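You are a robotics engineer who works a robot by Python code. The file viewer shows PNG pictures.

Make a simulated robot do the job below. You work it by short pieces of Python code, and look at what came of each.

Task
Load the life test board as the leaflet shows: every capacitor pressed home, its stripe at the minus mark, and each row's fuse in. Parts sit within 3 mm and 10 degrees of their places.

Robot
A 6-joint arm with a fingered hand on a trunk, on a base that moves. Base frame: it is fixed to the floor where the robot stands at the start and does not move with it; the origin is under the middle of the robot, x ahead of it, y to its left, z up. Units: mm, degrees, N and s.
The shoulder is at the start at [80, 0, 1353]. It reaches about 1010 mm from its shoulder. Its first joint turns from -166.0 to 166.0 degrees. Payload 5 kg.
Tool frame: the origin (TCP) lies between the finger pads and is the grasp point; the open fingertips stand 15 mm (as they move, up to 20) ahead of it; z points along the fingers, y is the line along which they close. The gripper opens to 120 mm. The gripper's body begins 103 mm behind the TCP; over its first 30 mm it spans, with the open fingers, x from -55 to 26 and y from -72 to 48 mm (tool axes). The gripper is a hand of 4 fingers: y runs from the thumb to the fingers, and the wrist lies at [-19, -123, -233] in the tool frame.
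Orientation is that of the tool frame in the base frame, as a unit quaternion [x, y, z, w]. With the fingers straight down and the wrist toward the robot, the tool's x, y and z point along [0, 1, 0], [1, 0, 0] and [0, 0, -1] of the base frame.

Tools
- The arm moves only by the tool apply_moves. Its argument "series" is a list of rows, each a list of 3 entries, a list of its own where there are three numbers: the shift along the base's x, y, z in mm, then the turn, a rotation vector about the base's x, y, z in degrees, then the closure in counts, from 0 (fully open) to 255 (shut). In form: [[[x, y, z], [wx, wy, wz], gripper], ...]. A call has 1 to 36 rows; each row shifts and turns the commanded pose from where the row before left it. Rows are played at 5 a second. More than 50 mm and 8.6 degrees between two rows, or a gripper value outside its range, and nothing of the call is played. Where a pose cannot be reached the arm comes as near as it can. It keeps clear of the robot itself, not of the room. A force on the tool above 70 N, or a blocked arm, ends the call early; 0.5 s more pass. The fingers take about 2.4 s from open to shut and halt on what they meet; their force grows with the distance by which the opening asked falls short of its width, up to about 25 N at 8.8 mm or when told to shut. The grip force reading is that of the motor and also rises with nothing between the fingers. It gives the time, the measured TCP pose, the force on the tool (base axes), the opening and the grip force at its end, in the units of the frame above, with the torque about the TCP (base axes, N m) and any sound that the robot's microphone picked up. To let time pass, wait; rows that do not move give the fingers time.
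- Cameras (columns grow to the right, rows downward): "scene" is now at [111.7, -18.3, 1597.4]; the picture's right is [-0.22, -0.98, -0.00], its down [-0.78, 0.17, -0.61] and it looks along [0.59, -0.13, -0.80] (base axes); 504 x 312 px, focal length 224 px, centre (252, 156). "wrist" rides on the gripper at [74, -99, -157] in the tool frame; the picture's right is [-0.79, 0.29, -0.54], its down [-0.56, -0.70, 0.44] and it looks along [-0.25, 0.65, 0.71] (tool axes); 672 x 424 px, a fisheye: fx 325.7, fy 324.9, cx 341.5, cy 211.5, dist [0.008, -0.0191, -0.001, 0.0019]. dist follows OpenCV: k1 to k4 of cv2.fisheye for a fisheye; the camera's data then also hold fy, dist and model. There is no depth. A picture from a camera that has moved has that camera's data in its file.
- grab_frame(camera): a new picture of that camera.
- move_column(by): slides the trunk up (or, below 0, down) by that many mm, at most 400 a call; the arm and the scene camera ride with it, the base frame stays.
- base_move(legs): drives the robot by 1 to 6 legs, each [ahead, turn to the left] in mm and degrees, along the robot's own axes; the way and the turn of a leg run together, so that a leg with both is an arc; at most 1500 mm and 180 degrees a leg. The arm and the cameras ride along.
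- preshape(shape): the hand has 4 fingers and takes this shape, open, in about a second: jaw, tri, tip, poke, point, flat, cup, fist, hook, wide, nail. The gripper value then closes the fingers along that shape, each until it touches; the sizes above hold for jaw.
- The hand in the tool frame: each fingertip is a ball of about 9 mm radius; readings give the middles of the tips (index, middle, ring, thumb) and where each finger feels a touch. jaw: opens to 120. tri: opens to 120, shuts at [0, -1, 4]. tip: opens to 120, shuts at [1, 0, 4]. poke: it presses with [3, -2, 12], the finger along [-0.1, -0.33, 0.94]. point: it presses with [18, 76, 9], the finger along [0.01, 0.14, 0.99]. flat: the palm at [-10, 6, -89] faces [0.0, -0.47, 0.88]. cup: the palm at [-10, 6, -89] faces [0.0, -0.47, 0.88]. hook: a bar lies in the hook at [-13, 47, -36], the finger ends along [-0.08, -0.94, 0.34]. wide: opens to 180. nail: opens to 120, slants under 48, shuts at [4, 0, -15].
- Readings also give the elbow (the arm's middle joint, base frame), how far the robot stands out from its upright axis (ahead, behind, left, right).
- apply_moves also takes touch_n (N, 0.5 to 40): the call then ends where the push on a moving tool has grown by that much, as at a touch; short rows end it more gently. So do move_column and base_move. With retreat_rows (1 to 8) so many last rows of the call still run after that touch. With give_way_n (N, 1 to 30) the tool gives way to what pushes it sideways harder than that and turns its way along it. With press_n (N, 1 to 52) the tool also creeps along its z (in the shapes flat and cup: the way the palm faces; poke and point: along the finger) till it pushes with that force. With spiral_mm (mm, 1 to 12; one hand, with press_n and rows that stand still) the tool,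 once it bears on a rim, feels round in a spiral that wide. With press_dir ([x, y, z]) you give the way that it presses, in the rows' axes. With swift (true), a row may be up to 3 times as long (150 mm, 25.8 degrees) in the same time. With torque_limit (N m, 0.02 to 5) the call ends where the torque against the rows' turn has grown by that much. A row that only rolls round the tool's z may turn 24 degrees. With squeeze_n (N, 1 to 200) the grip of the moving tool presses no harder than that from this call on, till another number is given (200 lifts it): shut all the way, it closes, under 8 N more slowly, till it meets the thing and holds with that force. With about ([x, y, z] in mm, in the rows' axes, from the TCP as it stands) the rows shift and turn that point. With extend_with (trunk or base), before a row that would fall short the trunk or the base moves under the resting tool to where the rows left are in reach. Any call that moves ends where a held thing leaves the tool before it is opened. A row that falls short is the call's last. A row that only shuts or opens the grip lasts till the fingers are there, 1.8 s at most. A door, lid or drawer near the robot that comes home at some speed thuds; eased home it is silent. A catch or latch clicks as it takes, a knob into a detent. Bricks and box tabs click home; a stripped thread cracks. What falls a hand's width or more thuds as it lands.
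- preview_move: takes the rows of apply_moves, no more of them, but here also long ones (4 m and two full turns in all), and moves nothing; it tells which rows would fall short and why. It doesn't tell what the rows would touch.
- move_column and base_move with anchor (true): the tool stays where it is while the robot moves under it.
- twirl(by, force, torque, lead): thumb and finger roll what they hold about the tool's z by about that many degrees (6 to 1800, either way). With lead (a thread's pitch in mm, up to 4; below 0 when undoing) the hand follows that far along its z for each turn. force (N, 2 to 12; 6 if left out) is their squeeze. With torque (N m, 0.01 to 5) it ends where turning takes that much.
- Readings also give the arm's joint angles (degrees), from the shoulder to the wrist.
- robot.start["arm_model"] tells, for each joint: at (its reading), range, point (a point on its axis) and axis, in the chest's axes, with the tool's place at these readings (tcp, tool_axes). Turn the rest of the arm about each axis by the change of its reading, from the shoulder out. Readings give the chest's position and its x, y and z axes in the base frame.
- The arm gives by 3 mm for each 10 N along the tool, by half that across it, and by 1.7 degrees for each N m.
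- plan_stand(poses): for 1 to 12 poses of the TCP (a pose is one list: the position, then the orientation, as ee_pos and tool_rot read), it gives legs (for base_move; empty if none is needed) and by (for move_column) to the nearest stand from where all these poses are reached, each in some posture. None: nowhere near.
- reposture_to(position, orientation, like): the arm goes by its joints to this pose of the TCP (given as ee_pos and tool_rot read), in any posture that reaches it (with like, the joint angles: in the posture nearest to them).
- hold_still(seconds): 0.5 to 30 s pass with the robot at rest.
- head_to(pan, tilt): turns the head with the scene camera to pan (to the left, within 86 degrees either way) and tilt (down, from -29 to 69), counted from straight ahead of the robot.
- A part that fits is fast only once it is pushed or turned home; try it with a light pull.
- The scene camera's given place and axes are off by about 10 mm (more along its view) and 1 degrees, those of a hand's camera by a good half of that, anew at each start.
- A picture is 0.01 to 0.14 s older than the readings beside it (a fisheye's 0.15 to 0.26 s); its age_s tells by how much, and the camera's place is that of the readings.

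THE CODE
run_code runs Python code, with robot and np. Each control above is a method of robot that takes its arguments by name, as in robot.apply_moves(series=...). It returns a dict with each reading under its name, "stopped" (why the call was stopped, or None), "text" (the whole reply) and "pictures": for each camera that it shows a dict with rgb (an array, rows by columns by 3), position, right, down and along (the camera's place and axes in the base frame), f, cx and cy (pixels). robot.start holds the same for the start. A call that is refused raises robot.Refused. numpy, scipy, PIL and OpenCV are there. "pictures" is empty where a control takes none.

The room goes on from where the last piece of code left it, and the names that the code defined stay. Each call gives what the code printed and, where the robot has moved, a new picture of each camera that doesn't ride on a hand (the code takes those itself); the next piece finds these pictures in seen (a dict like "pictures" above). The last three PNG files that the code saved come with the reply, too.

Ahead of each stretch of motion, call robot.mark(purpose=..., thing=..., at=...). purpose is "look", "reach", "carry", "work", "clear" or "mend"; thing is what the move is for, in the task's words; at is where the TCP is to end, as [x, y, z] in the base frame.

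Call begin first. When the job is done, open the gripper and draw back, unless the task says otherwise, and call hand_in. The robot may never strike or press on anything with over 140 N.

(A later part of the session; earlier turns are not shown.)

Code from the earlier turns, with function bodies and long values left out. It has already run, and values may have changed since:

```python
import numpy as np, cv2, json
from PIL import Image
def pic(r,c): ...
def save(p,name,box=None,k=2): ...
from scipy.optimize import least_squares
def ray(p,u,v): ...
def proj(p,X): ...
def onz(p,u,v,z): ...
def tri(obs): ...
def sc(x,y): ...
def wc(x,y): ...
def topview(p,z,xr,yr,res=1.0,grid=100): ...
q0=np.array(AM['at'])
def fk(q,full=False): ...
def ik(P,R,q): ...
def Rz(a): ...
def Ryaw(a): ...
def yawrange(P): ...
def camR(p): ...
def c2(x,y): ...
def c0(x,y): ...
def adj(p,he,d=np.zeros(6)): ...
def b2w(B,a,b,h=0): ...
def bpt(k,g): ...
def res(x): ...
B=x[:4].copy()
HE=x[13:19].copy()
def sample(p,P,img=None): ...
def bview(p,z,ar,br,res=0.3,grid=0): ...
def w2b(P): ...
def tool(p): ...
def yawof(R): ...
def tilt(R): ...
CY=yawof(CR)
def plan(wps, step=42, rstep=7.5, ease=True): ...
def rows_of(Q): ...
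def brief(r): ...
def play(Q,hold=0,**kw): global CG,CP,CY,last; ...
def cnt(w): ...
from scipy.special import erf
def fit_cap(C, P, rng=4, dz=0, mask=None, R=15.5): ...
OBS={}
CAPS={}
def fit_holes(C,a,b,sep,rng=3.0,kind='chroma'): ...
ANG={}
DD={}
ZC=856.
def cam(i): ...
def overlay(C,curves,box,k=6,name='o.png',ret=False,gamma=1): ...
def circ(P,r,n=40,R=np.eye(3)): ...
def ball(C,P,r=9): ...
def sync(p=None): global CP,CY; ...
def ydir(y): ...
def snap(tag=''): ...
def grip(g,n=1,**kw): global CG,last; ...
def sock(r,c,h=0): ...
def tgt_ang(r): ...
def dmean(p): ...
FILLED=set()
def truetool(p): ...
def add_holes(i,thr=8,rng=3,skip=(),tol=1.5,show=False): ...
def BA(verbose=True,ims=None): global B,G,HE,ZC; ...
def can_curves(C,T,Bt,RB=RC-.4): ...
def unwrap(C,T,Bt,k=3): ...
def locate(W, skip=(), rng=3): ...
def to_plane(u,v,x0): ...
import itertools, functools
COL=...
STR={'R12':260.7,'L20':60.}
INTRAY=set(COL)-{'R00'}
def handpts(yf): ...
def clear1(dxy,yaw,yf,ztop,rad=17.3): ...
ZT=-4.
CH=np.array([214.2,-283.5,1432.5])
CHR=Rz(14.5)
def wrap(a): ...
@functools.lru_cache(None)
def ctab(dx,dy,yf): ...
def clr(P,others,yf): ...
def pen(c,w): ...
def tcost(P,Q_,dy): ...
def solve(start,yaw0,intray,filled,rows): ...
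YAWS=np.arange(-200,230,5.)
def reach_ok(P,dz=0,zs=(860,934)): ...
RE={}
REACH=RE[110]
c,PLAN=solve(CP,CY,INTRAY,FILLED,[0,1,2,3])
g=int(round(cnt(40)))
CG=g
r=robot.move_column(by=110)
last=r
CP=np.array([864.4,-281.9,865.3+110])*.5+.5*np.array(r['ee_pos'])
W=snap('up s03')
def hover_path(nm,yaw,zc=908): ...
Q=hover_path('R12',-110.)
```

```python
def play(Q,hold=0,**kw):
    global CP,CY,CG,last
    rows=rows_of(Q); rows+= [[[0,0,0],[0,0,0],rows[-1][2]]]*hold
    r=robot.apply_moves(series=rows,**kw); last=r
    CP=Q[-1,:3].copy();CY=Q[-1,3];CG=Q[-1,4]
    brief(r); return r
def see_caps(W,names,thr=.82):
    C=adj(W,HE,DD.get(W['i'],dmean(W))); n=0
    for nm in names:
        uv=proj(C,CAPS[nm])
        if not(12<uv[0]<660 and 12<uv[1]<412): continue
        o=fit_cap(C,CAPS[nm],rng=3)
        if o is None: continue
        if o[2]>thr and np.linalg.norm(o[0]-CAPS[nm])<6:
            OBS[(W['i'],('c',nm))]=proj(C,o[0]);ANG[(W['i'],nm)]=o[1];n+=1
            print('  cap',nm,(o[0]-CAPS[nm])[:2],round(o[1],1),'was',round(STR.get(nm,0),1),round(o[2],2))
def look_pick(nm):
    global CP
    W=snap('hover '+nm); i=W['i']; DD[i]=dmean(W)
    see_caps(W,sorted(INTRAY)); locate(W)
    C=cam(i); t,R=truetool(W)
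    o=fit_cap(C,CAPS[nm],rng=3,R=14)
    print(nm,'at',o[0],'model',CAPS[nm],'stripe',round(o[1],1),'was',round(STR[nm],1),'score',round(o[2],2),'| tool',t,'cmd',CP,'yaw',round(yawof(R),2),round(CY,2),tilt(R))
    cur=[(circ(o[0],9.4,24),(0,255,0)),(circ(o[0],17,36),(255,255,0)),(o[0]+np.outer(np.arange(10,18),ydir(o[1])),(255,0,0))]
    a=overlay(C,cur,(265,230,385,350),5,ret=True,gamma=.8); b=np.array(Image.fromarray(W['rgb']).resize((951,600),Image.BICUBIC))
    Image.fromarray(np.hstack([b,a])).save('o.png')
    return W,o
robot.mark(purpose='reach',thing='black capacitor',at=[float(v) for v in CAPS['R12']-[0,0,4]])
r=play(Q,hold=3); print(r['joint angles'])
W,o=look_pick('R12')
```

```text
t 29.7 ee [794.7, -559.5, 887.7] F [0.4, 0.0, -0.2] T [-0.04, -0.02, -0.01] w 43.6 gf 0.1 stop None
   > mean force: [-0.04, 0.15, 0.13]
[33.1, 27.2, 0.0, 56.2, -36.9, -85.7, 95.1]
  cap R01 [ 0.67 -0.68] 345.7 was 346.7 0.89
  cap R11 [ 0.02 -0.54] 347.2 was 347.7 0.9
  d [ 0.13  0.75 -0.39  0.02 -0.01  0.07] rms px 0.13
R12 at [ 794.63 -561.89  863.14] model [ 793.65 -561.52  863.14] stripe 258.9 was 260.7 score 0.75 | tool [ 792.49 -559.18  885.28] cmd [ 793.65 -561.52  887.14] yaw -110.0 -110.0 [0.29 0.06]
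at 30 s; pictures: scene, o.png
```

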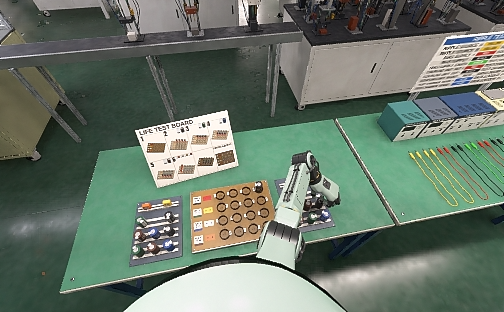

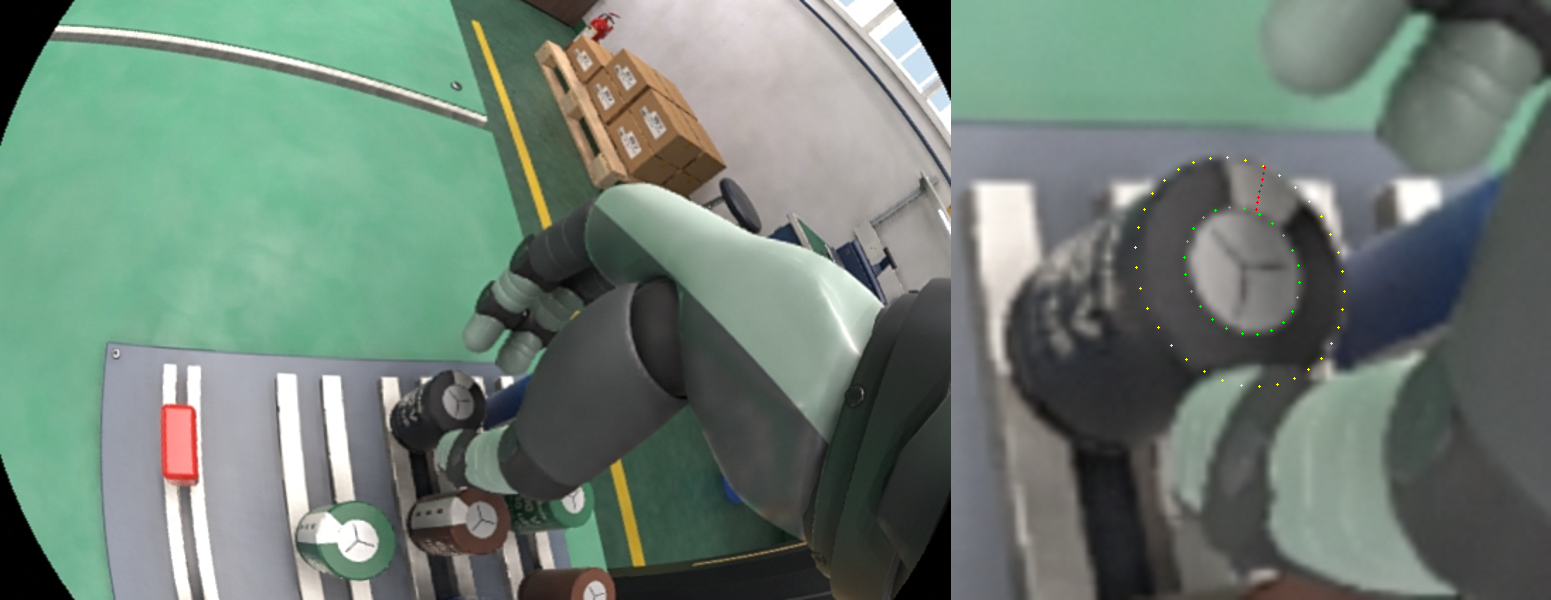

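```python
_fit0=fit_cap
def fit_cap(C,P,rng=3,R=14.5):
    o=_fit0(C,P,rng=rng,R=R)
    if o is None: return None
    P=o[0]
    g=np.arange(-R,R+.01,.5); X,Y=np.meshgrid(g,g); m0=np.hypot(X,Y)<=R; X=X[m0];Y=Y[m0]
    img=np.log(C['rgb'].min(-1)+60.); rr=np.hypot(X,Y); th=np.arctan2(Y,X)
    def ev(q):
        PP=np.stack([P[0]+q[0]+X,P[1]+q[1]+Y,np.full_like(X,P[2])],1); v=sample(C,PP,img)
        d=np.abs((th-np.radians(q[2])+np.pi)%(2*np.pi)-np.pi)
        disc=.5+.5*erf((9.2-rr)/.9); sec=(.5+.5*erf((np.radians(21)-d)*rr/.9))*(1-disc)
        M=np.stack([np.ones_like(v),X,Y,disc,disc*X,disc*Y,sec],1); w=np.where(rr<7,.3,1.)
        co=np.linalg.lstsq(M*w[:,None],v*w,rcond=None)[0]
        return (M@co-v)*w/np.linalg.norm((v-v.mean())*w)
    q=least_squares(ev,np.array([0,0,o[1]]),x_scale=[1,1,5],loss='soft_l1',f_scale=.01,jac=lambda q:np.stack([(ev(q+e)-ev(q-e))/(2*e.sum()) for e in np.diag([.15,.15,1.])],1)).x
    return np.array([P[0]+q[0],P[1]+q[1],P[2]]),q[2]%360,1-np.sum(ev(q)**2),o[2]
i=W['i']
for (j,k) in list(OBS):
    if k[0]=='c':
        o=fit_cap(cam(j),CAPS[k[1]]); OBS[(j,k)]=proj(cam(j),o[0]); ANG[(j,k[1])]=o[1]
o=fit_cap(cam(i),CAPS['R12']);print(o);OBS[(i,('c','R12'))]=proj(cam(i),o[0])
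for j in (9,10):
    for k in [k for k in OBS if k[0]==j]: del OBS[k]
BA()
C=cam(i);t,R=truetool(W);o=fit_cap(C,CAPS['R12']);print(o,t)
INH=np.array([-0.3,0.3])
def do_grasp(nm,o,t):
    global CP
    CP=t.copy(); P=o[0]-Ryaw(CY)@np.r_[INH,0]; P[2]=ZC+ZT
    Q=np.array([np.r_[CP,CY,CG]]+[np.r_[CP[:2]+(P[:2]-CP[:2])*f,CP[2]+(P[2]-CP[2])*h,CY,CG] for f,h in((.8,.2),(1,.6),(1,1))]+[np.r_[P,CY,CG],np.r_[P,CY,255]])
    r=play(Q); W=snap('closed '+nm); print(r['fingertips'])
    STR[nm]=o[1]; return r,W
r,Wc=do_grasp('R12',o,t)
locate(Wc); save(Wc,'o.png',(230,200,450,400),4)
```

```text
(array([ 793.87, -562.04,  863.14]), np.float64(260.55887006995033), np.float64(0.9486036698676452), np.float64(0.7533875134006194))
B [ 753.2  -212.52  824.12   12.84] [1.09 0.81 1.33 0.21]
G [  61.91   62.     10.   -154.68   18.8  -222.67  132.48  129.64 -129.88]
HE [  0.99   0.22 -15.13   0.61   0.19   0.28] [0.66 0.71 1.32 0.13 0.11 0.15]
ZC 862.87 1.3 rms 0.41
 d 5 [ 0.84 -0.53  0.07  0.   -0.02  0.01] 5
 d 8 [-0.05 -0.31  0.15 -0.03  0.02  0.  ] 9
 d 11 [ 0.14 -0.69  0.84  0.02 -0.   -0.02] 9
 d 13 [ 1.06  0.44  0.48  0.02 -0.01  0.  ] 3
(array([ 793.98, -562.45,  862.87]), np.float64(260.3612067169083), np.float64(0.9519927437433553), np.float64(0.7591956066546864)) [ 793.33 -559.39  886.16]
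t 32.0 ee [795.9, -563.5, 858.5] F [0.3, 0.3, 0.0] T [-0.02, -0.02, 0.01] w 30.2 gf 17.8 stop None
   > mean force: [0.1, -0.06, 0.07]
   > touch: [[7.8, 15.5, 4.5], [-8.7, 16.5, 4.5], -, [0.1, -16.3, 3.7]]
[[11.6, 22.1, 3.7], [-11.2, 23.4, 4.3], [-32.2, -7.9, -68.0], [0.1, -22.3, 2.5]]
at 32 s; pictures: scene, o.png
```

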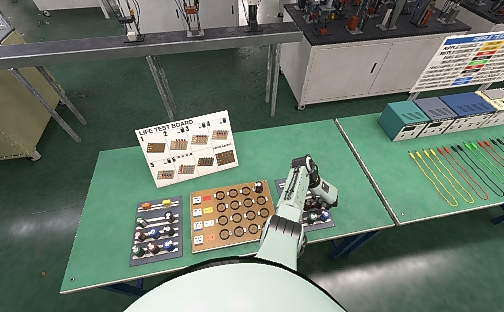

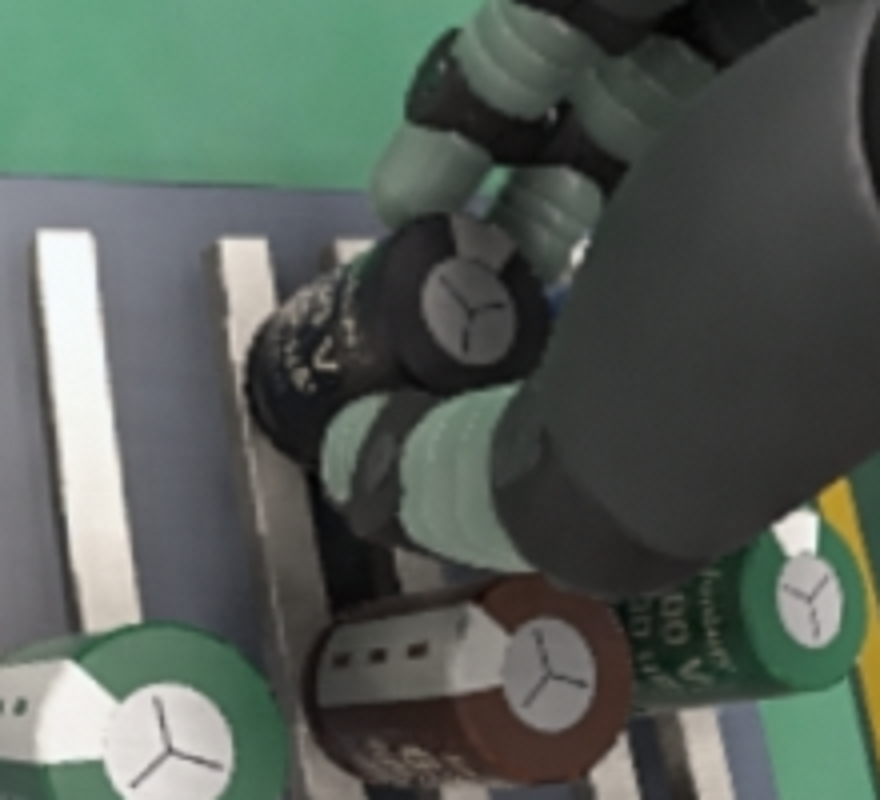

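```python
def carry_path(S,yp,zc=934,hover=22,hang=46):
    H=S-Ryaw(yp)@np.r_[INH,0]; H[2]=B[2]+hover+hang; d=H-CP; d[2]=0; u=d/np.linalg.norm(d); dy=yp-CY
    k=min(1,abs(dy)/60)
    wps=[(CP+[0,0,22],CY,255),(np.r_[CP[:2]+u[:2]*3,zc-22],CY+np.sign(dy)*8*k,255),(np.r_[CP[:2]+u[:2]*22,zc],CY+np.sign(dy)*15*k,255),
         (np.r_[H[:2]-u[:2]*22,zc],yp-np.sign(dy)*13*k,255),(np.r_[H[:2]-u[:2]*3,zc-20],yp-np.sign(dy)*6*k,255),(H,yp,255)]
    return plan(wps,step=44,rstep=8.2)
def fit_bottom(C,T,L=50.):
    img=cv2.GaussianBlur(C['rgb'].astype(np.float32),(0,0),.6); best=[]
    for dx in np.arange(-5,5.1,.25):
        for dy in np.arange(-5,5.1,.25):
            cs=can_curves(C,T,T+[dx,dy,-L]); P=np.vstack([c[0] for c in cs[:3]]); N=np.vstack([c[1] for c in cs[:3]])
            uv=proj(C,P); k=~((uv[:,0]>306)&(uv[:,1]>290))&~((uv[:,0]>317)&(uv[:,1]<266))
            if dx==-5 and dy==-5: pass
            P=P[k]-N[k]*.25;N=N[k]
            g=np.linalg.norm(sample(C,P+N*.5,img)-sample(C,P-N*.5,img),axis=1)
            best.append((np.mean(np.sqrt(g)),dx,dy))
    return np.array(max(best)[1:])
def look_place(rc):
    W=snap('hover socket'); locate(W,skip=[rc]); C=cam(W['i']); t,R=truetool(W)
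    o=fit_cap(C,t+R@np.r_[INH,ZT],rng=3,R=14); T=o[0]; tl=fit_bottom(C,T); Bt=T+np.r_[tl,-50]; S=sock(*rc)
    print('in hand',R.T@(T-t),'bottom-top',tl,'stripe err',round(wrap(o[1]-tgt_ang(rc[0])),1),'score',round(o[2],2),'top-socket',(T-S),'tool-cmd',t-CP,'tilt',tilt(R))
    cur=[(c[0],(255,0,0)) for c in can_curves(C,T,Bt)]+[(circ(T,9.2,24),(0,255,0)),(circ(sock(*rc,11),21.5),(255,255,0)),(T+np.outer(np.arange(10,18),ydir(o[1])),(0,255,255))]
    a=overlay(C,cur,(255,232,375,342),6,ret=True,gamma=.7); b=np.array(Image.fromarray(W['rgb'][:,:400]).resize((623,660),Image.BICUBIC))
    Image.fromarray(np.hstack([b,a])).save('o.png')
    return dict(W=W,t=t,T=T,Bt=Bt,err=wrap(o[1]-tgt_ang(rc[0])),rc=rc)
def carry(nm,rc,name):
    ypl=[s[3] for s in PLAN if s[0]==nm][0]; yp=CY+wrap(tgt_ang(rc[0])-STR[nm]); yp+=360*round((ypl-yp)/360)
    Q=carry_path(sock(*rc),yp); pv=robot.preview_move(series=rows_of(Q))['text']; print(len(Q),round(yp,1),pv.split('\n')[0])
    if not pv.startswith('every row'): print(pv); return None
    robot.mark(purpose='carry',thing=name,at=[float(v) for v in sock(*rc,46)])
    r=play(Q,hold=min(3,37-len(Q))); INTRAY.discard(nm)
    if 37-len(Q)<3: robot.hold_still(seconds=.5)
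    print(r['joint angles'])
    return look_place(rc)
LP=carry('R12',(0,1),'black capacitor')
```

```text
28 92.5 every row is in reach
t 38.4 ee [837.0, -164.2, 890.6] F [-1.0, 1.2, 0.1] T [-0.02, -0.01, 0.02] w 26.6 gf 17.7 stop None
   > mean force: [-0.01, -0.2, -0.89]
   > touch: [[8.1, 15.8, 4.2], [-9.0, 16.1, 3.7], -, [-1.2, -17.0, 3.1]]
[16.9, 30.1, 0.0, 51.9, 36.9, -86.5, -98.7]
holes 15 16 of 16 [ 0.21 -0.81]
  d [ 0.41  0.88  1.01 -0.04 -0.13  0.04] rms px 0.13
in hand [-1.14  1.79 -4.  ] bottom-top [2.   4.25] stripe err -4.3 score 0.73 top-socket [ 1.46 -0.49 69.97] tool-cmd [ 0.69 -2.02 -2.03] tilt [-0.12 -0.08]
at 38 s; pictures: scene, o.png
```

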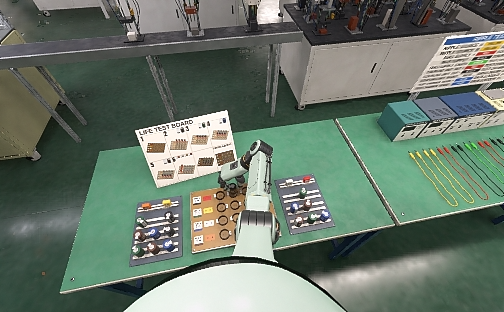

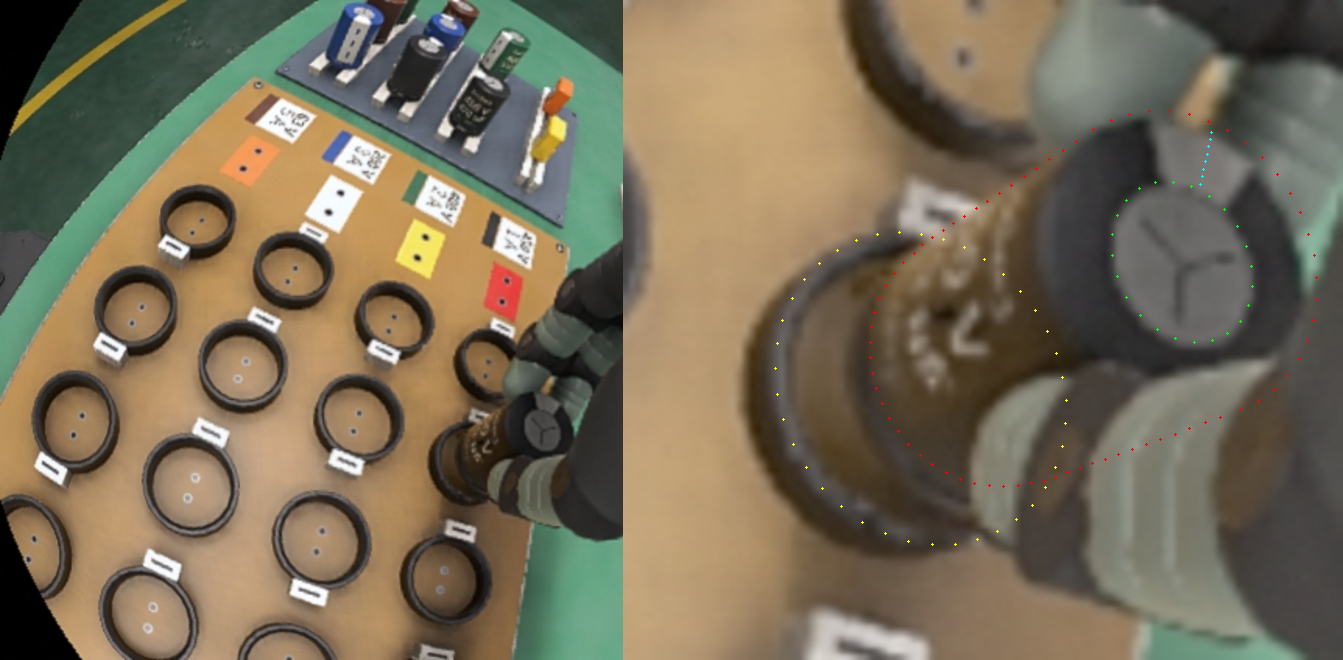

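```python
def fit_bottom(C,T,L=50.,ret=False):
    rgb=C['rgb'].astype(np.float32); img=cv2.GaussianBlur(rgb[...,0]*1.0+rgb[...,1]*.6-rgb[...,2]*.9,(0,0),.6); best=[]
    cs=can_curves(C,T,T+[0,0,-L]); P0=np.vstack([c[0] for c in cs[:3]]); N=np.vstack([c[1] for c in cs[:3]])
    uv=proj(C,P0); k=~((uv[:,0]>303)&(uv[:,1]>290))&~((uv[:,0]>317)&(uv[:,1]<270))
    P0=P0[k]-N[k]*.3;N=N[k];f=(T[2]-P0[:,2])/L
    for dx in np.arange(-5,5.1,.25):
        for dy in np.arange(-5,5.1,.25):
            P=P0+np.outer(f,[dx,dy,0])
            g=sample(C,P+N*.6,img)-sample(C,P-N*.6,img)
            best.append((np.mean(np.sqrt(np.clip(g,0,40)))-.01*(dx*dx+dy*dy),dx,dy))
    return np.array(max(best)[1:])
W=LP['W']
see_caps(W,sorted(INTRAY),thr=.88); BA()
def look_place(rc,W=None):
    if W is None: W=snap('hover socket'); locate(W,skip=[rc])
    C=cam(W['i']); t,R=truetool(W)
    o=fit_cap(C,t+R@np.r_[INH,ZT-.5],rng=3,R=14); T=o[0]; tl=fit_bottom(C,T); Bt=T+np.r_[tl,-50]; S=sock(*rc)
    print('in hand',R.T@(T-t),'bottom-top',tl,'stripe err',round(wrap(o[1]-tgt_ang(rc[0])),1),'score',round(o[2],2),'top-socket',(T-S),'tool-cmd',t-CP,'tilt',tilt(R))
    cur=[(c[0],(255,0,0)) for c in can_curves(C,T,Bt)]+[(circ(T,9.2,24),(0,255,0)),(circ(sock(*rc,11),21.5),(255,255,0)),(T+np.outer(np.arange(10,18),ydir(o[1])),(0,255,255))]
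    a=overlay(C,cur,(255,232,375,342),6,ret=True,gamma=.7); b=np.array(Image.fromarray(W['rgb'][:,:400]).resize((623,660),Image.BICUBIC))
    Image.fromarray(np.hstack([b,a])).save('o.png')
    return dict(W=W,t=t,T=T,Bt=Bt,err=wrap(o[1]-tgt_ang(rc[0])),rc=rc)
LP=look_place((0,1),W)
```

```text
cap L02 [-0.84  0.02] 185.1 was 187.5 0.9
  cap L11 [-0.38 -0.04] 124.8 was 121.8 0.89
  cap L12 [-0.79  0.05] 93.8 was 92.7 0.91
B [ 753.18 -212.7   823.96   12.82] [0.63 0.57 1.2  0.16]
G [  61.93   61.94   10.   -154.7    18.8  -222.67  132.47  129.54 -129.81]
HE [  1.13   0.13 -14.82   0.56   0.17   0.25] [0.57 0.56 0.93 0.1  0.08 0.12]
ZC 863.04 1.17 rms 0.48
 d 8 [-0.18 -0.32  0.15 -0.01  0.02 -0.01] 9
 d 11 [-0.02 -0.72  0.85  0.04  0.   -0.03] 9
 d 13 [ 1.    0.45  0.38  0.02 -0.01  0.  ] 3
 d 15 [ 0.24  0.37  0.85  0.03 -0.1   0.03] 19
in hand [-1.01  1.54 -4.5 ] bottom-top [ 2.5 -3.5] stripe err -4.5 score 0.73 top-socket [ 1.22 -0.88 70.56] tool-cmd [ 0.47 -2.36 -2.1 ] tilt [-0.06 -0.05]
at 38 s; pictures: o.png
```

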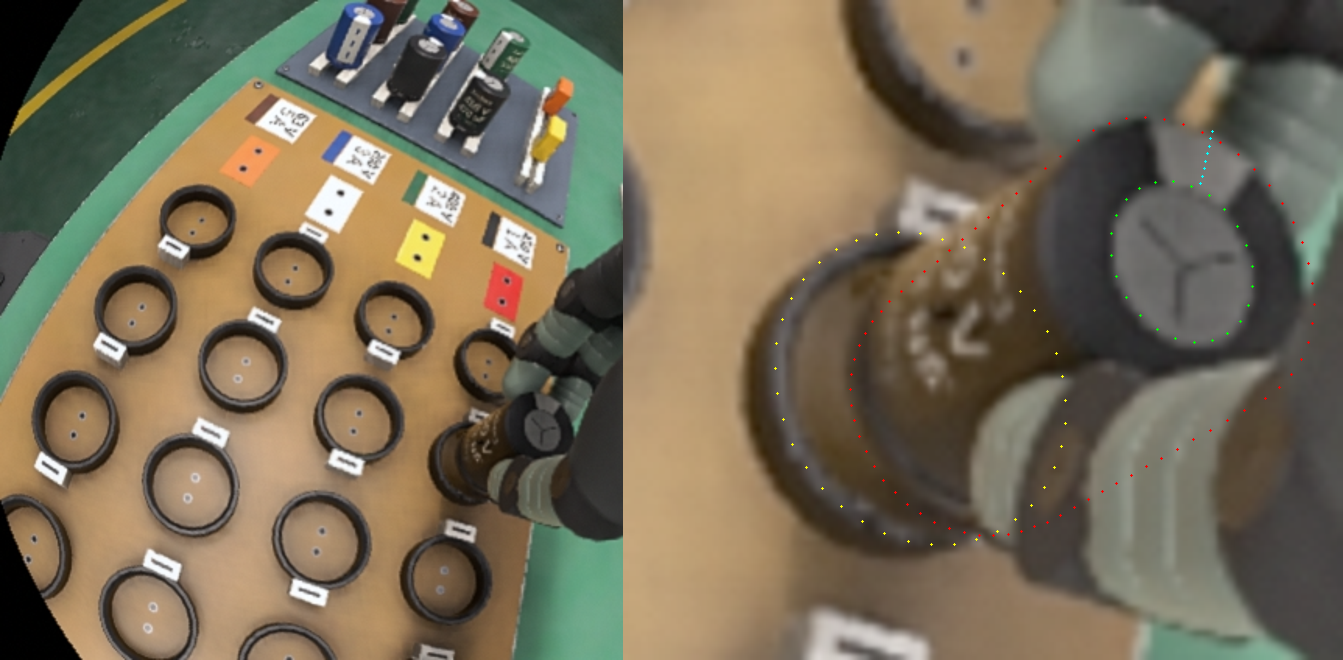

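```python
C=cam(W['i']);T=LP['T']
a=overlay(C,[(c[0],(255,0,0)) for c in can_curves(C,T,T-[0,0,50])],(275,240,375,335),7,ret=True,gamma=.6)
b=overlay(C,[],(275,240,375,335),7,ret=True,gamma=.6)
Image.fromarray(np.hstack([a,b])).save('o.png')
```

```text
at 38 s; pictures: o.png
```

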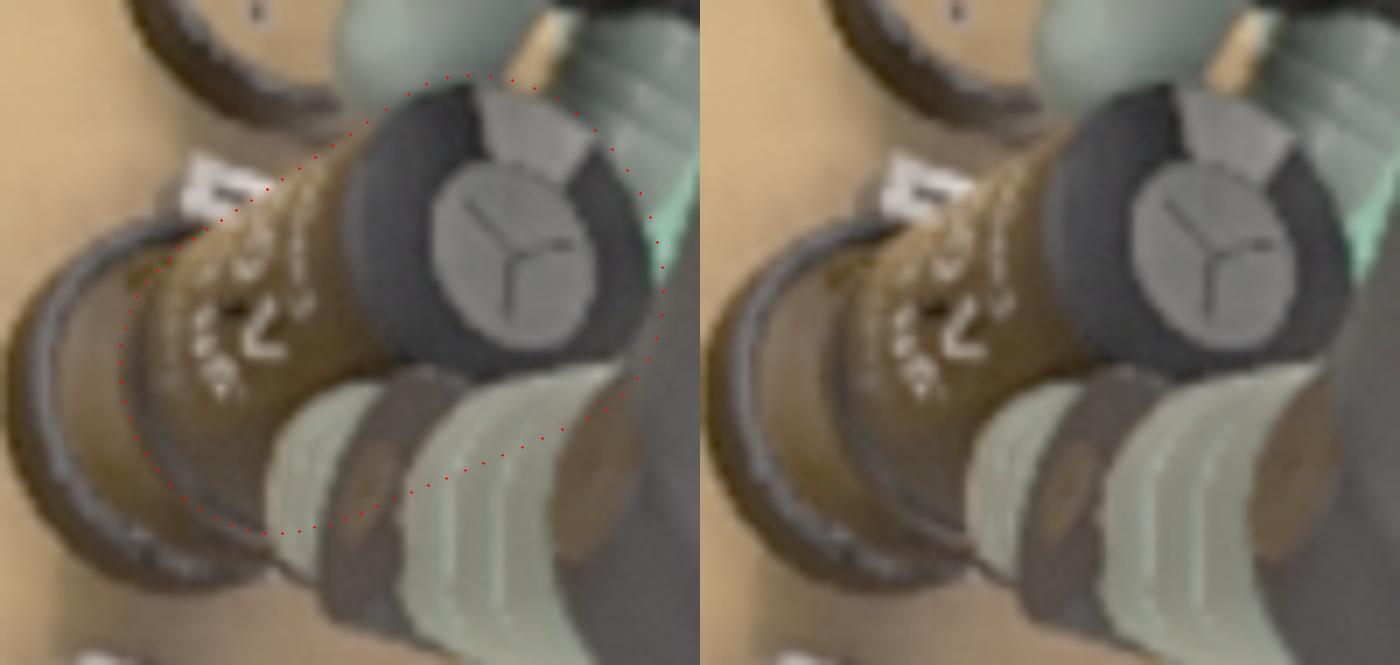

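```python
RC=17.0
def fit_bottom(C,T,L=50.): return np.zeros(2)
def seated(W,rc):
    C=cam(W['i']); out=[]
    o=fit_cap(C,sock(*rc,50),rng=3,R=14); d=ray(C,*proj(C,o[0])); e=o[0]-sock(*rc,50)
    s=-(e[:2]@d[:2])/(d[:2]@d[:2]); e2=e+s*d
    return 'top height if centred %.1f, side error %.1f, stripe err %.1f, score %.2f'%(50+e2[2],np.hypot(*e2[:2]),wrap(o[1]-tgt_ang(rc[0])),o[2])
def insert(LP,name,extra=7.,shift=(0,0)):
    global CP
    rc=LP['rc'];S=sock(*rc);CP=LP['t'].copy(); d=S-LP['T']; d[:2]+=shift; drop=LP['T'][2]-S[2]-50
    y=CY-LP['err']; xy=CP[:2]+d[:2]; zh=CP[2]-drop
    hs=[drop-3,drop-6,11,8,5.5,3,.5,-2,-4.5,-extra]; hs=[h for k,h in enumerate(hs) if k<2 or h<hs[1]-1.5]
    Q=np.array([np.r_[CP,CY,255]]+[np.r_[CP[:2]+d[:2]*(.8 if k==0 else 1),zh+h,CY+(y-CY)*(.8 if k==0 else 1),255] for k,h in enumerate(hs)])
    robot.mark(purpose='work',thing=name,at=[float(xy[0]),float(xy[1]),float(zh)])
    r=play(Q,hold=3,touch_n=22)
    W=snap('pressed'); locate(W,skip=[rc]); t,R=truetool(W); print('tool',t,'home z',round(zh,1),'cmd',CP); print(seated(W,rc))
    save(W,'o.png',(255,232,375,342),5)
    return r,t
r,tp=insert(LP,'black capacitor')
```

```text
t 41.2 ee [836.5, -164.4, 868.8] F [-0.7, 1.3, 8.0] T [0.04, 0.03, -0.06] w 27.5 gf 24.5 stop None
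   > mean force: [-1.1, 0.25, 8.48]
   > touch: [[6.8, 16.1, 3.5], [-9.3, 16.8, 3.8], -, [0.4, -16.2, 2.7]]
   > heard: snap
holes 16 15 of 15 [ 0.28 -0.63]
  d [-0.04  0.35  0.25  0.03 -0.07 -0.01] rms px 0.09
tool [ 836.96 -163.56  867.84] home z 869.5 cmd [ 835.95 -163.47  862.46]
top height if centred 50.2, side error 0.8, stripe err -2.5, score 0.74
at 41 s; pictures: scene, o.png
```

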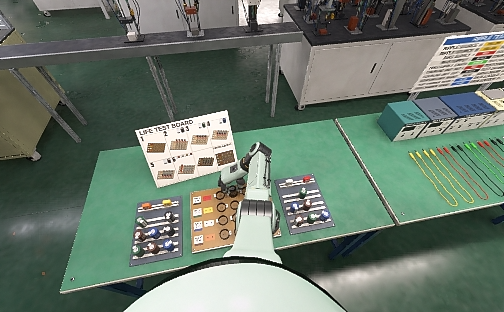

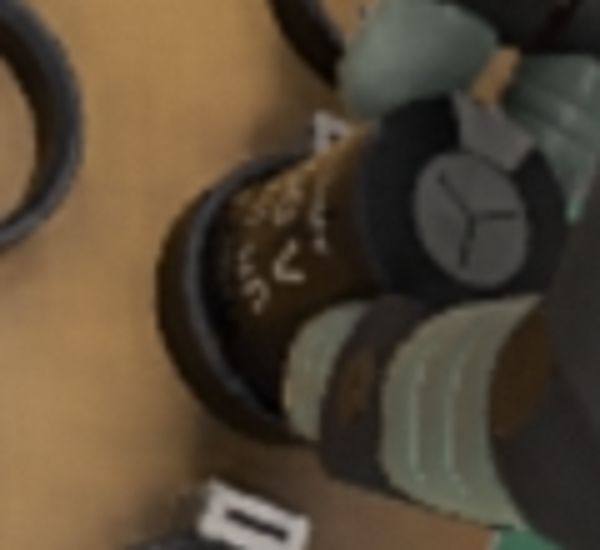

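```python
def release(rc,tp,name,w=39):
    global CP,CG,last
    up=max(0,tp[2]-CP[2]+.3); g=int(round(cnt(w)))
    robot.mark(purpose='clear',thing=name,at=[float(v) for v in CP+[0,0,up]])
    r=robot.apply_moves(series=[[[0,0,float(up)],[0,0,0],255],[[0,0,0],[0,0,0],g]]); last=r; brief(r)
    CP=CP+[0,0,up]; CG=g; FILLED.add(rc); return r
def hover_path(nm,yaw,zc=906):
    P=CAPS[nm].copy(); H=np.r_[P[:2],ZC+24]; d=H-CP; d[2]=0; u=d/np.linalg.norm(d); dy=yaw-CY; k=min(1,abs(dy)/60)*np.sign(dy)
    wps=[(np.r_[CP[:2],CP[2]+24],CY,CG),(np.r_[CP[:2]+u[:2]*16,zc],CY+4*k,CG),
         (np.r_[H[:2]-u[:2]*18,zc-6],yaw-5*k,cnt(43)),(H,yaw,cnt(43))]
    return plan(wps,step=44,rstep=8.2)
def reach(nm,name,yaw=None):
    if yaw is None: yaw=float([s[2] for s in PLAN if s[0]==nm][0])
    Q=hover_path(nm,yaw); pv=robot.preview_move(series=rows_of(Q))['text']; print(len(Q),yaw,pv.split('\n')[0])
    if not pv.startswith('every row'): print(pv); return None
    robot.mark(purpose='reach',thing=name,at=[float(v) for v in CAPS[nm]+[0,0,ZT]])
    r=play(Q,hold=3); print(r['joint angles'])
    return look_pick(nm)
release((0,1),tp,'black capacitor')
W,o=reach('L02','black capacitor')
```

```text
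t 42.9 ee [836.1, -164.2, 869.1] F [0.1, 0.0, -0.9] T [0.0, -0.03, 0.0] w 40.4 gf 0.0 stop None
10 105.0 every row is in reach
t 45.4 ee [706.4, 104.2, 889.0] F [-1.1, 0.2, -0.6] T [0.04, -0.03, -0.01] w 42.4 gf 0.0 stop None
   > mean force: [0.0, 0.4, -0.27]
[-14.1, 22.6, 0.0, 64.0, 36.5, -79.1, -81.2]
  cap L00 [-3.19  0.17] 244.6 was 244.0 0.93
  cap L02 [-2.31 -0.07] 188.1 was 187.5 0.92
  cap L11 [-2.48  0.25] 124.2 was 121.8 0.97
  cap L12 [-1.92 -0.08] 93.6 was 92.7 0.96
  cap L20 [-4.13 -0.88] 48.2 was 60.0 0.95
  cap L21 [-2.51 -0.67] 57.7 was 56.9 0.96
  cap L22 [-2.1  -1.28] 302.7 was 304.2 0.96
holes 17 1 of 1 [ 0.84 -1.46]
  d [ 0.97  1.04 -0.02 -0.01 -0.05 -0.39] rms px 0.39
L02 at [706.38 103.86 863.04] model [706.52 103.97 863.04] stripe 187.5 was 187.5 score 0.93 | tool [708.92 104.26 887.86] cmd [706.52 103.97 887.04] yaw 104.77 105.0 [-0.09 -0.19]
at 45 s; pictures: scene, o.png
```

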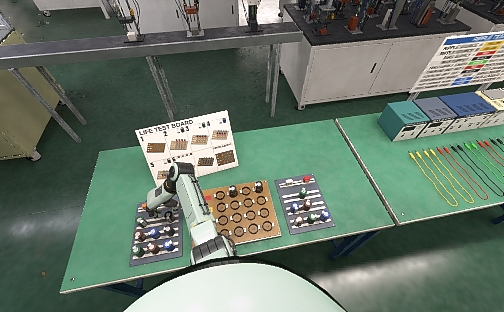

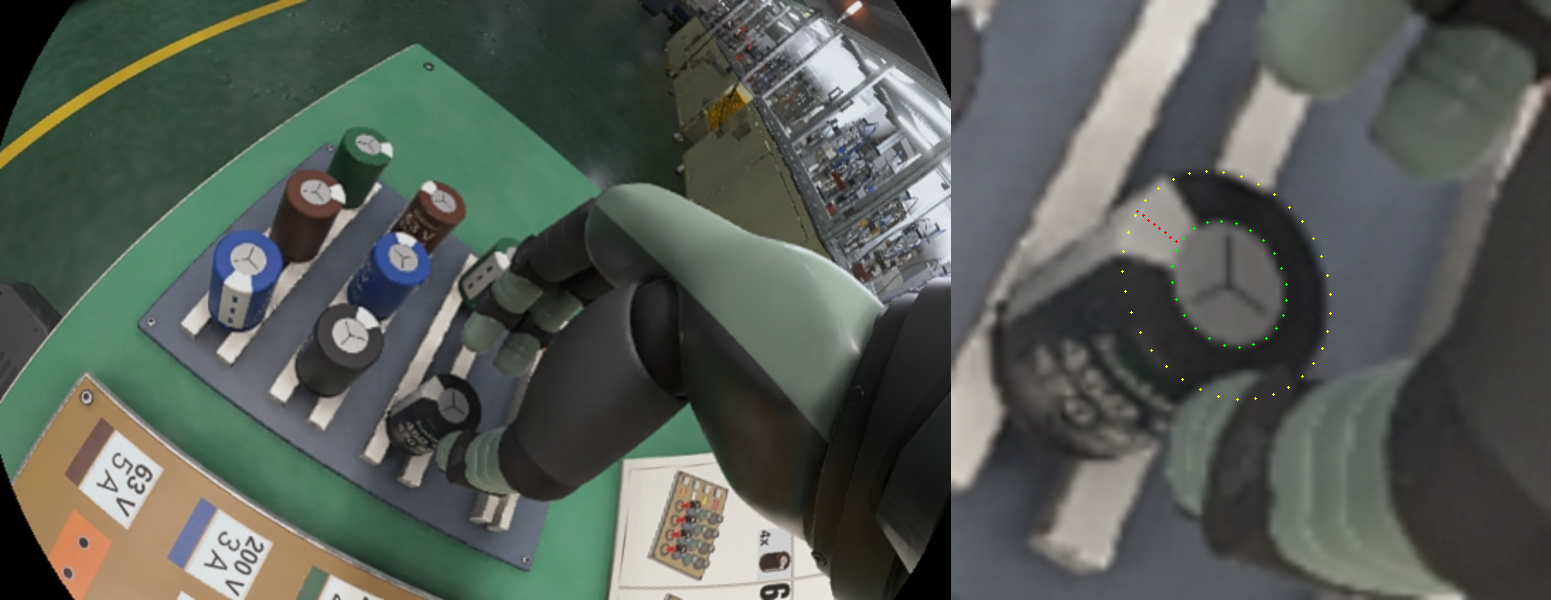

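```python
def see_caps(W,names,thr=.88,thr0=.75):
    C=adj(W,HE,DD.get(W['i'],dmean(W))); n=0;msg=[]
    for nm in names:
        uv=proj(C,CAPS[nm])
        if not(12<uv[0]<660 and 12<uv[1]<412): continue
        o=fit_cap(C,CAPS[nm],rng=4.5)
        if o is None: continue
        if o[2]>thr and o[3]>thr0 and np.linalg.norm(o[0]-CAPS[nm])<6:
            OBS[(W['i'],('c',nm))]=proj(C,o[0]);ANG[(W['i'],nm)]=o[1];n+=1
            msg.append('%s %s %.0f/%.0f'%(nm,np.round((o[0]-CAPS[nm])[:2],1),o[1],STR.get(nm,0)))
    print('  caps',' | '.join(msg))
i=W['i']
for nm in ('L00','L10'): print(nm,fit_cap(cam(i),CAPS[nm],rng=4.5),CAPS[nm],proj(cam(i),CAPS[nm]))
for k in [k for k in OBS if k[0]==i and k[1][0]=='c']: del OBS[k]
see_caps(W,sorted(INTRAY-{'L00'}))
BA()
for nm in INTRAY:
    if (i,nm) in ANG and nm!='L00': STR[nm]=fit_cap(cam(i),CAPS[nm])[1]
print({n:round(float(STR[n]),1) for n in sorted(INTRAY)})
C=cam(i);t,R=truetool(W);o=fit_cap(C,CAPS['L02']);print(o,t)
```

```text
L00 (array([680.04, 221.89, 863.04]), np.float64(244.1350892501254), np.float64(0.9336012212953688), np.float64(0.6244888895848787)) [680.15 221.93 863.04] [365.65 181.64]
L10 (array([620.01, 207.05, 863.04]), np.float64(182.0167130258294), np.float64(0.948465264028414), np.float64(0.9311282868460571)) [614.49 214.76 863.04] [313.78 134.76]
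  caps L02 [-0.1 -0. ] 188/188 | L11 [0.2 0.6] 124/122 | L12 [0.3 0.4] 93/93 | L20 [-0.8 -0.3] 48/60 | L21 [0.3 0.1] 57/57 | L22 [ 0.3 -0.4] 302/304
B [ 752.9  -212.99  824.21   12.92] [0.41 0.39 1.13 0.11]
G [  61.89   61.87   10.   -154.59   18.8  -222.51  132.37  129.43 -129.7 ]
HE [  1.23   0.34 -14.73   0.6    0.15   0.18] [0.53 0.49 0.81 0.07 0.06 0.08]
ZC 863.28 1.11 rms 0.52
 d 13 [ 1.19  0.47  0.38  0.02 -0.01  0.  ] 3
 d 15 [-0.14  0.11  0.95  0.04 -0.08  0.05] 19
 d 16 [-0.46  0.12  0.39  0.04 -0.06  0.01] 15
 d 17 [ 0.29  0.52  0.07 -0.    0.   -0.19] 7
{'L00': 244.0, 'L02': 188.1, 'L10': 190.8, 'L11': 124.1, 'L12': 93.5, 'L20': 48.1, 'L21': 57.6, 'L22': 302.6, 'R01': 346.7, 'R10': 201.7, 'R11': 347.7, 'R20': 126.0, 'R21': 280.1, 'R22': 59.7}
(array([705.12, 103.53, 863.28]), np.float64(188.08885913121367), np.float64(0.9211451424449268), np.float64(0.8748383552113409)) [707.68 103.94 887.93]
at 45 s; pictures: none, as the robot has not moved
```

```python
del OBS[(0,('c','L10'))]
o2=fit_cap(cam(i),np.array([619,207,ZC])); CAPS['L10']=o2[0]; STR['L10']=o2[1]; OBS[(i,('c','L10'))]=proj(cam(i),o2[0]); print(o2)
INH=np.array([-0.4,0.7])
r,Wc=do_grasp('L02',o,t)
def grasp_ok(r):
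    l=[x for x in r['text'].split('\n') if x.startswith('touch')]
    return bool(l) and l[0].count('[')==4 and 20<r['gripper_width']<35 and r['stopped'] is None
print(grasp_ok(r))
if grasp_ok(r): LP=carry('L02',(0,2),'black capacitor')
```

```text
(array([618.34, 206.18, 863.28]), np.float64(182.26355729613348), np.float64(0.9484873859392381), np.float64(0.9307961036998444))
t 47.5 ee [703.4, 102.1, 860.3] F [-1.1, 0.2, 0.9] T [0.01, 0.02, 0.01] w 29.6 gf 11.5 stop None
   > mean force: [-0.08, 0.13, 0.24]
   > touch: [[8.3, 13.8, 4.8], -, -, [-1.1, -19.1, 3.9]]
[[10.8, 20.2, 4.7], [-10.9, 23.7, 4.9], [-32.9, -8.7, -65.6], [0.1, -28.3, 3.8]]
False
at 47 s; pictures: scene
```

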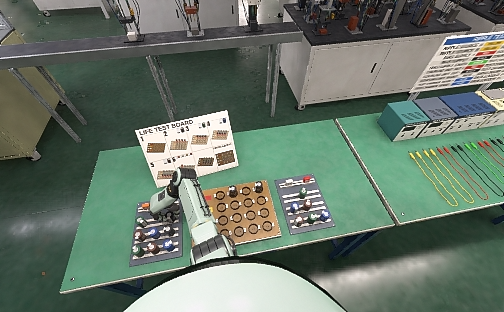

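```python
see_caps(Wc,sorted(INTRAY-{'L02','L00'})); locate(Wc); C=cam(Wc['i']); t2,R2=truetool(Wc); print(t2,CP)
o2=fit_cap(C,CAPS['L02'],R=14); print(o2,R2.T@(o2[0]-t2))
T=o2[0]
overlay(C,[(c[0],(255,0,0)) for c in can_curves(C,T,T-[0,0,50])]+[(circ(CAPS['L02'],9.2),(0,255,0))],(255,215,395,345),7,gamma=.7)
```

```text
caps L10 [-0.9  1.9] 182/182 | L11 [-0.8  2. ] 124/124 | L12 [-0.6  1.7] 94/93 | L20 [-1.1  1.7] 50/48 | L21 [-1.   1.6] 58/58 | L22 [-0.9  1.4] 303/303
  d [ 0.52 -0.96 -0.48  0.01  0.04 -0.08] rms px 0.07
[704.08 100.57 859.41] [704.92 102.75 859.28]
(array([705.17, 101.17, 863.28]), np.float64(187.7004634290351), np.float64(0.8504784629693115), np.float64(0.8208003760866707)) [-1.21  0.3  -3.87]
at 47 s; pictures: o.png
```

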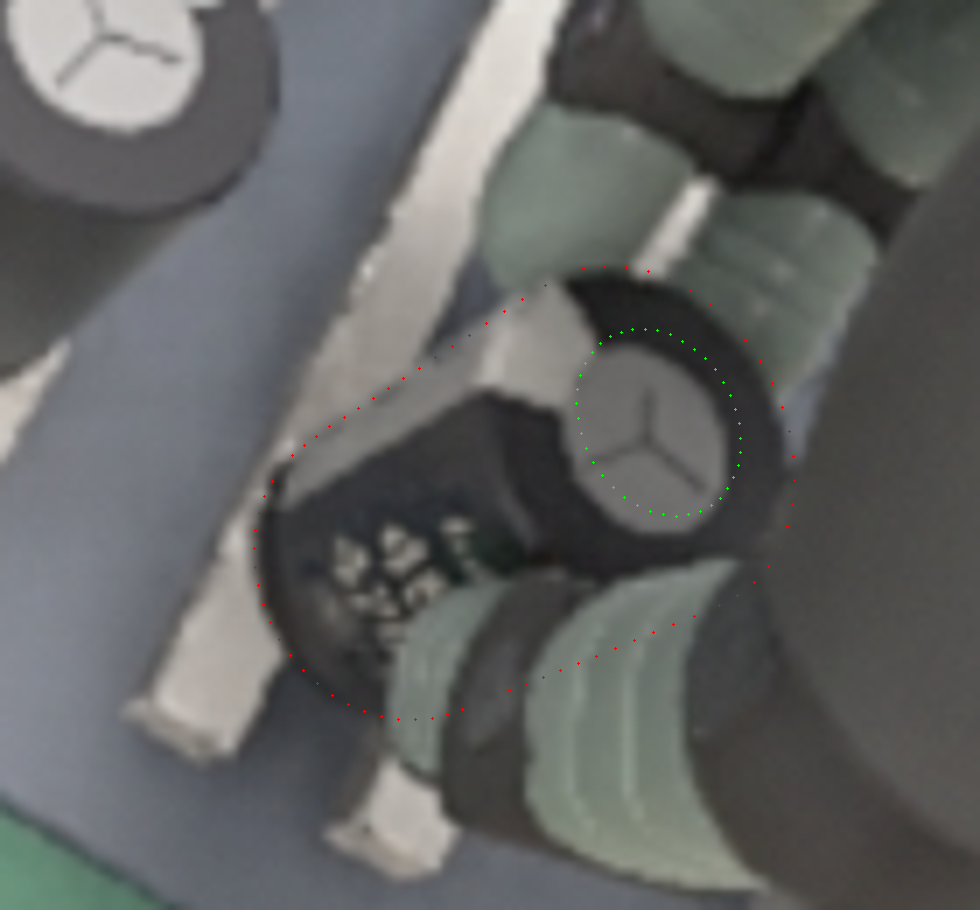

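```python
r=grip(255,n=2); print(r['fingertips'],grasp_ok(r))
if grasp_ok(r): LP=carry('L02',(0,2),'black capacitor')
```

```text
t 48.4 ee [703.4, 102.0, 860.0] F [-0.1, -0.1, -0.5] T [0.01, 0.03, 0.0] w 26.9 gf 20.1 stop None
   > mean force: [-0.23, -0.04, -0.07]
   > touch: [[8.7, 15.2, 3.5], [-8.9, 16.4, 3.7], -, [-0.4, -17.0, 2.5]]
[[10.8, 20.2, 4.7], [-10.8, 22.4, 4.8], [-33.4, -7.0, -74.8], [0.3, -23.5, 3.1]] True
13 19.8 every row is in reach
t 51.5 ee [847.9, -222.7, 893.6] F [-0.6, 0.4, -0.9] T [-0.02, 0.0, 0.0] w 26.0 gf 25.3 stop None
   > mean force: [0.48, -0.22, -0.85]
   > touch: [[7.7, 14.5, 4.2], [-9.2, 16.3, 4.6], -, [0.1, -16.4, 2.3]]
[17.1, 9.5, 0.0, 83.5, 15.6, -59.1, -26.7]
holes 19 10 of 10 [-0.54  0.12]
  d [ 0.9  -0.35 -0.94  0.03  0.01 -0.07] rms px 0.04
in hand [-1.58  1.64 -4.5 ] bottom-top [0. 0.] stripe err -2.1 score 0.81 top-socket [-0.77 -1.54 72.32] tool-cmd [-2.06 -0.76 -0.18] tilt [-0.1   0.05]
at 52 s; pictures: scene, o.png
```

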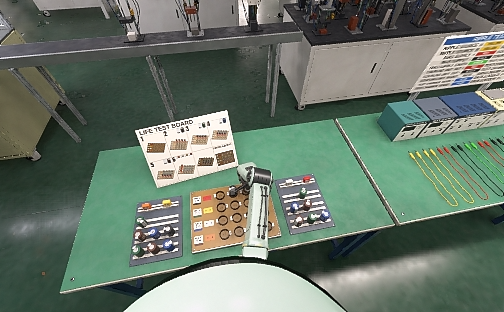

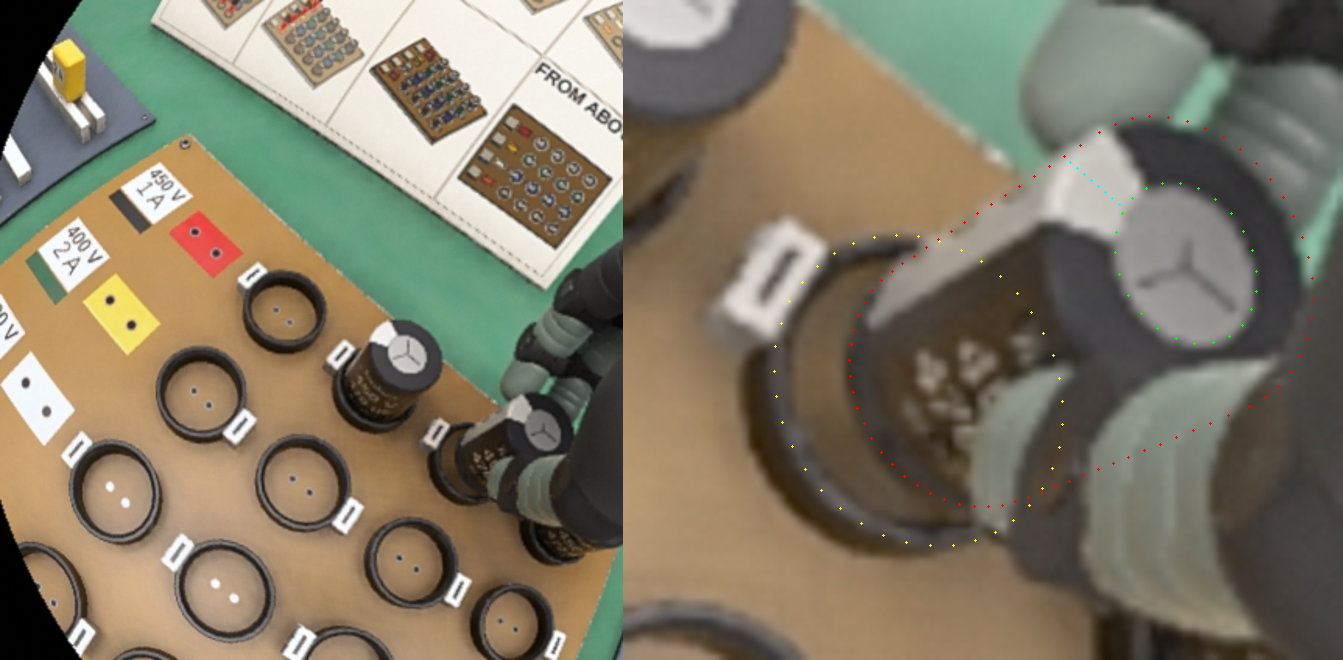

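```python
print(seated(LP['W'],(0,1)))
r,tp=insert(LP,'black capacitor',extra=8.5,shift=(0.2,-0.2))
def home_ok(r): return 'snap' in r['text'] and r['stopped'] is None
print(home_ok(r))
```

```text
top height if centred 50.2, side error 0.9, stripe err -2.0, score 0.96
t 54.3 ee [850.0, -219.7, 867.6] F [-2.3, 1.0, 12.7] T [-0.04, 0.06, 0.06] w 27.3 gf 25.1 stop None
   > mean force: [-3.05, 0.19, 12.81]
   > touch: [[8.4, 13.4, 3.8], [-8.8, 16.5, 4.1], -, [-0.4, -17.1, 3.2]]
   > heard: snap
holes 20 9 of 9 [-0.86  0.28]
  d [-0.12 -0.56 -0.02  0.02  0.01 -0.05] rms px 0.06
tool [ 849.87 -221.06  867.67] home z 869.7 cmd [ 848.39 -221.69  861.21]
top height if centred 50.1, side error 0.4, stripe err 0.7, score 0.83
True
at 54 s; pictures: scene, o.png
```

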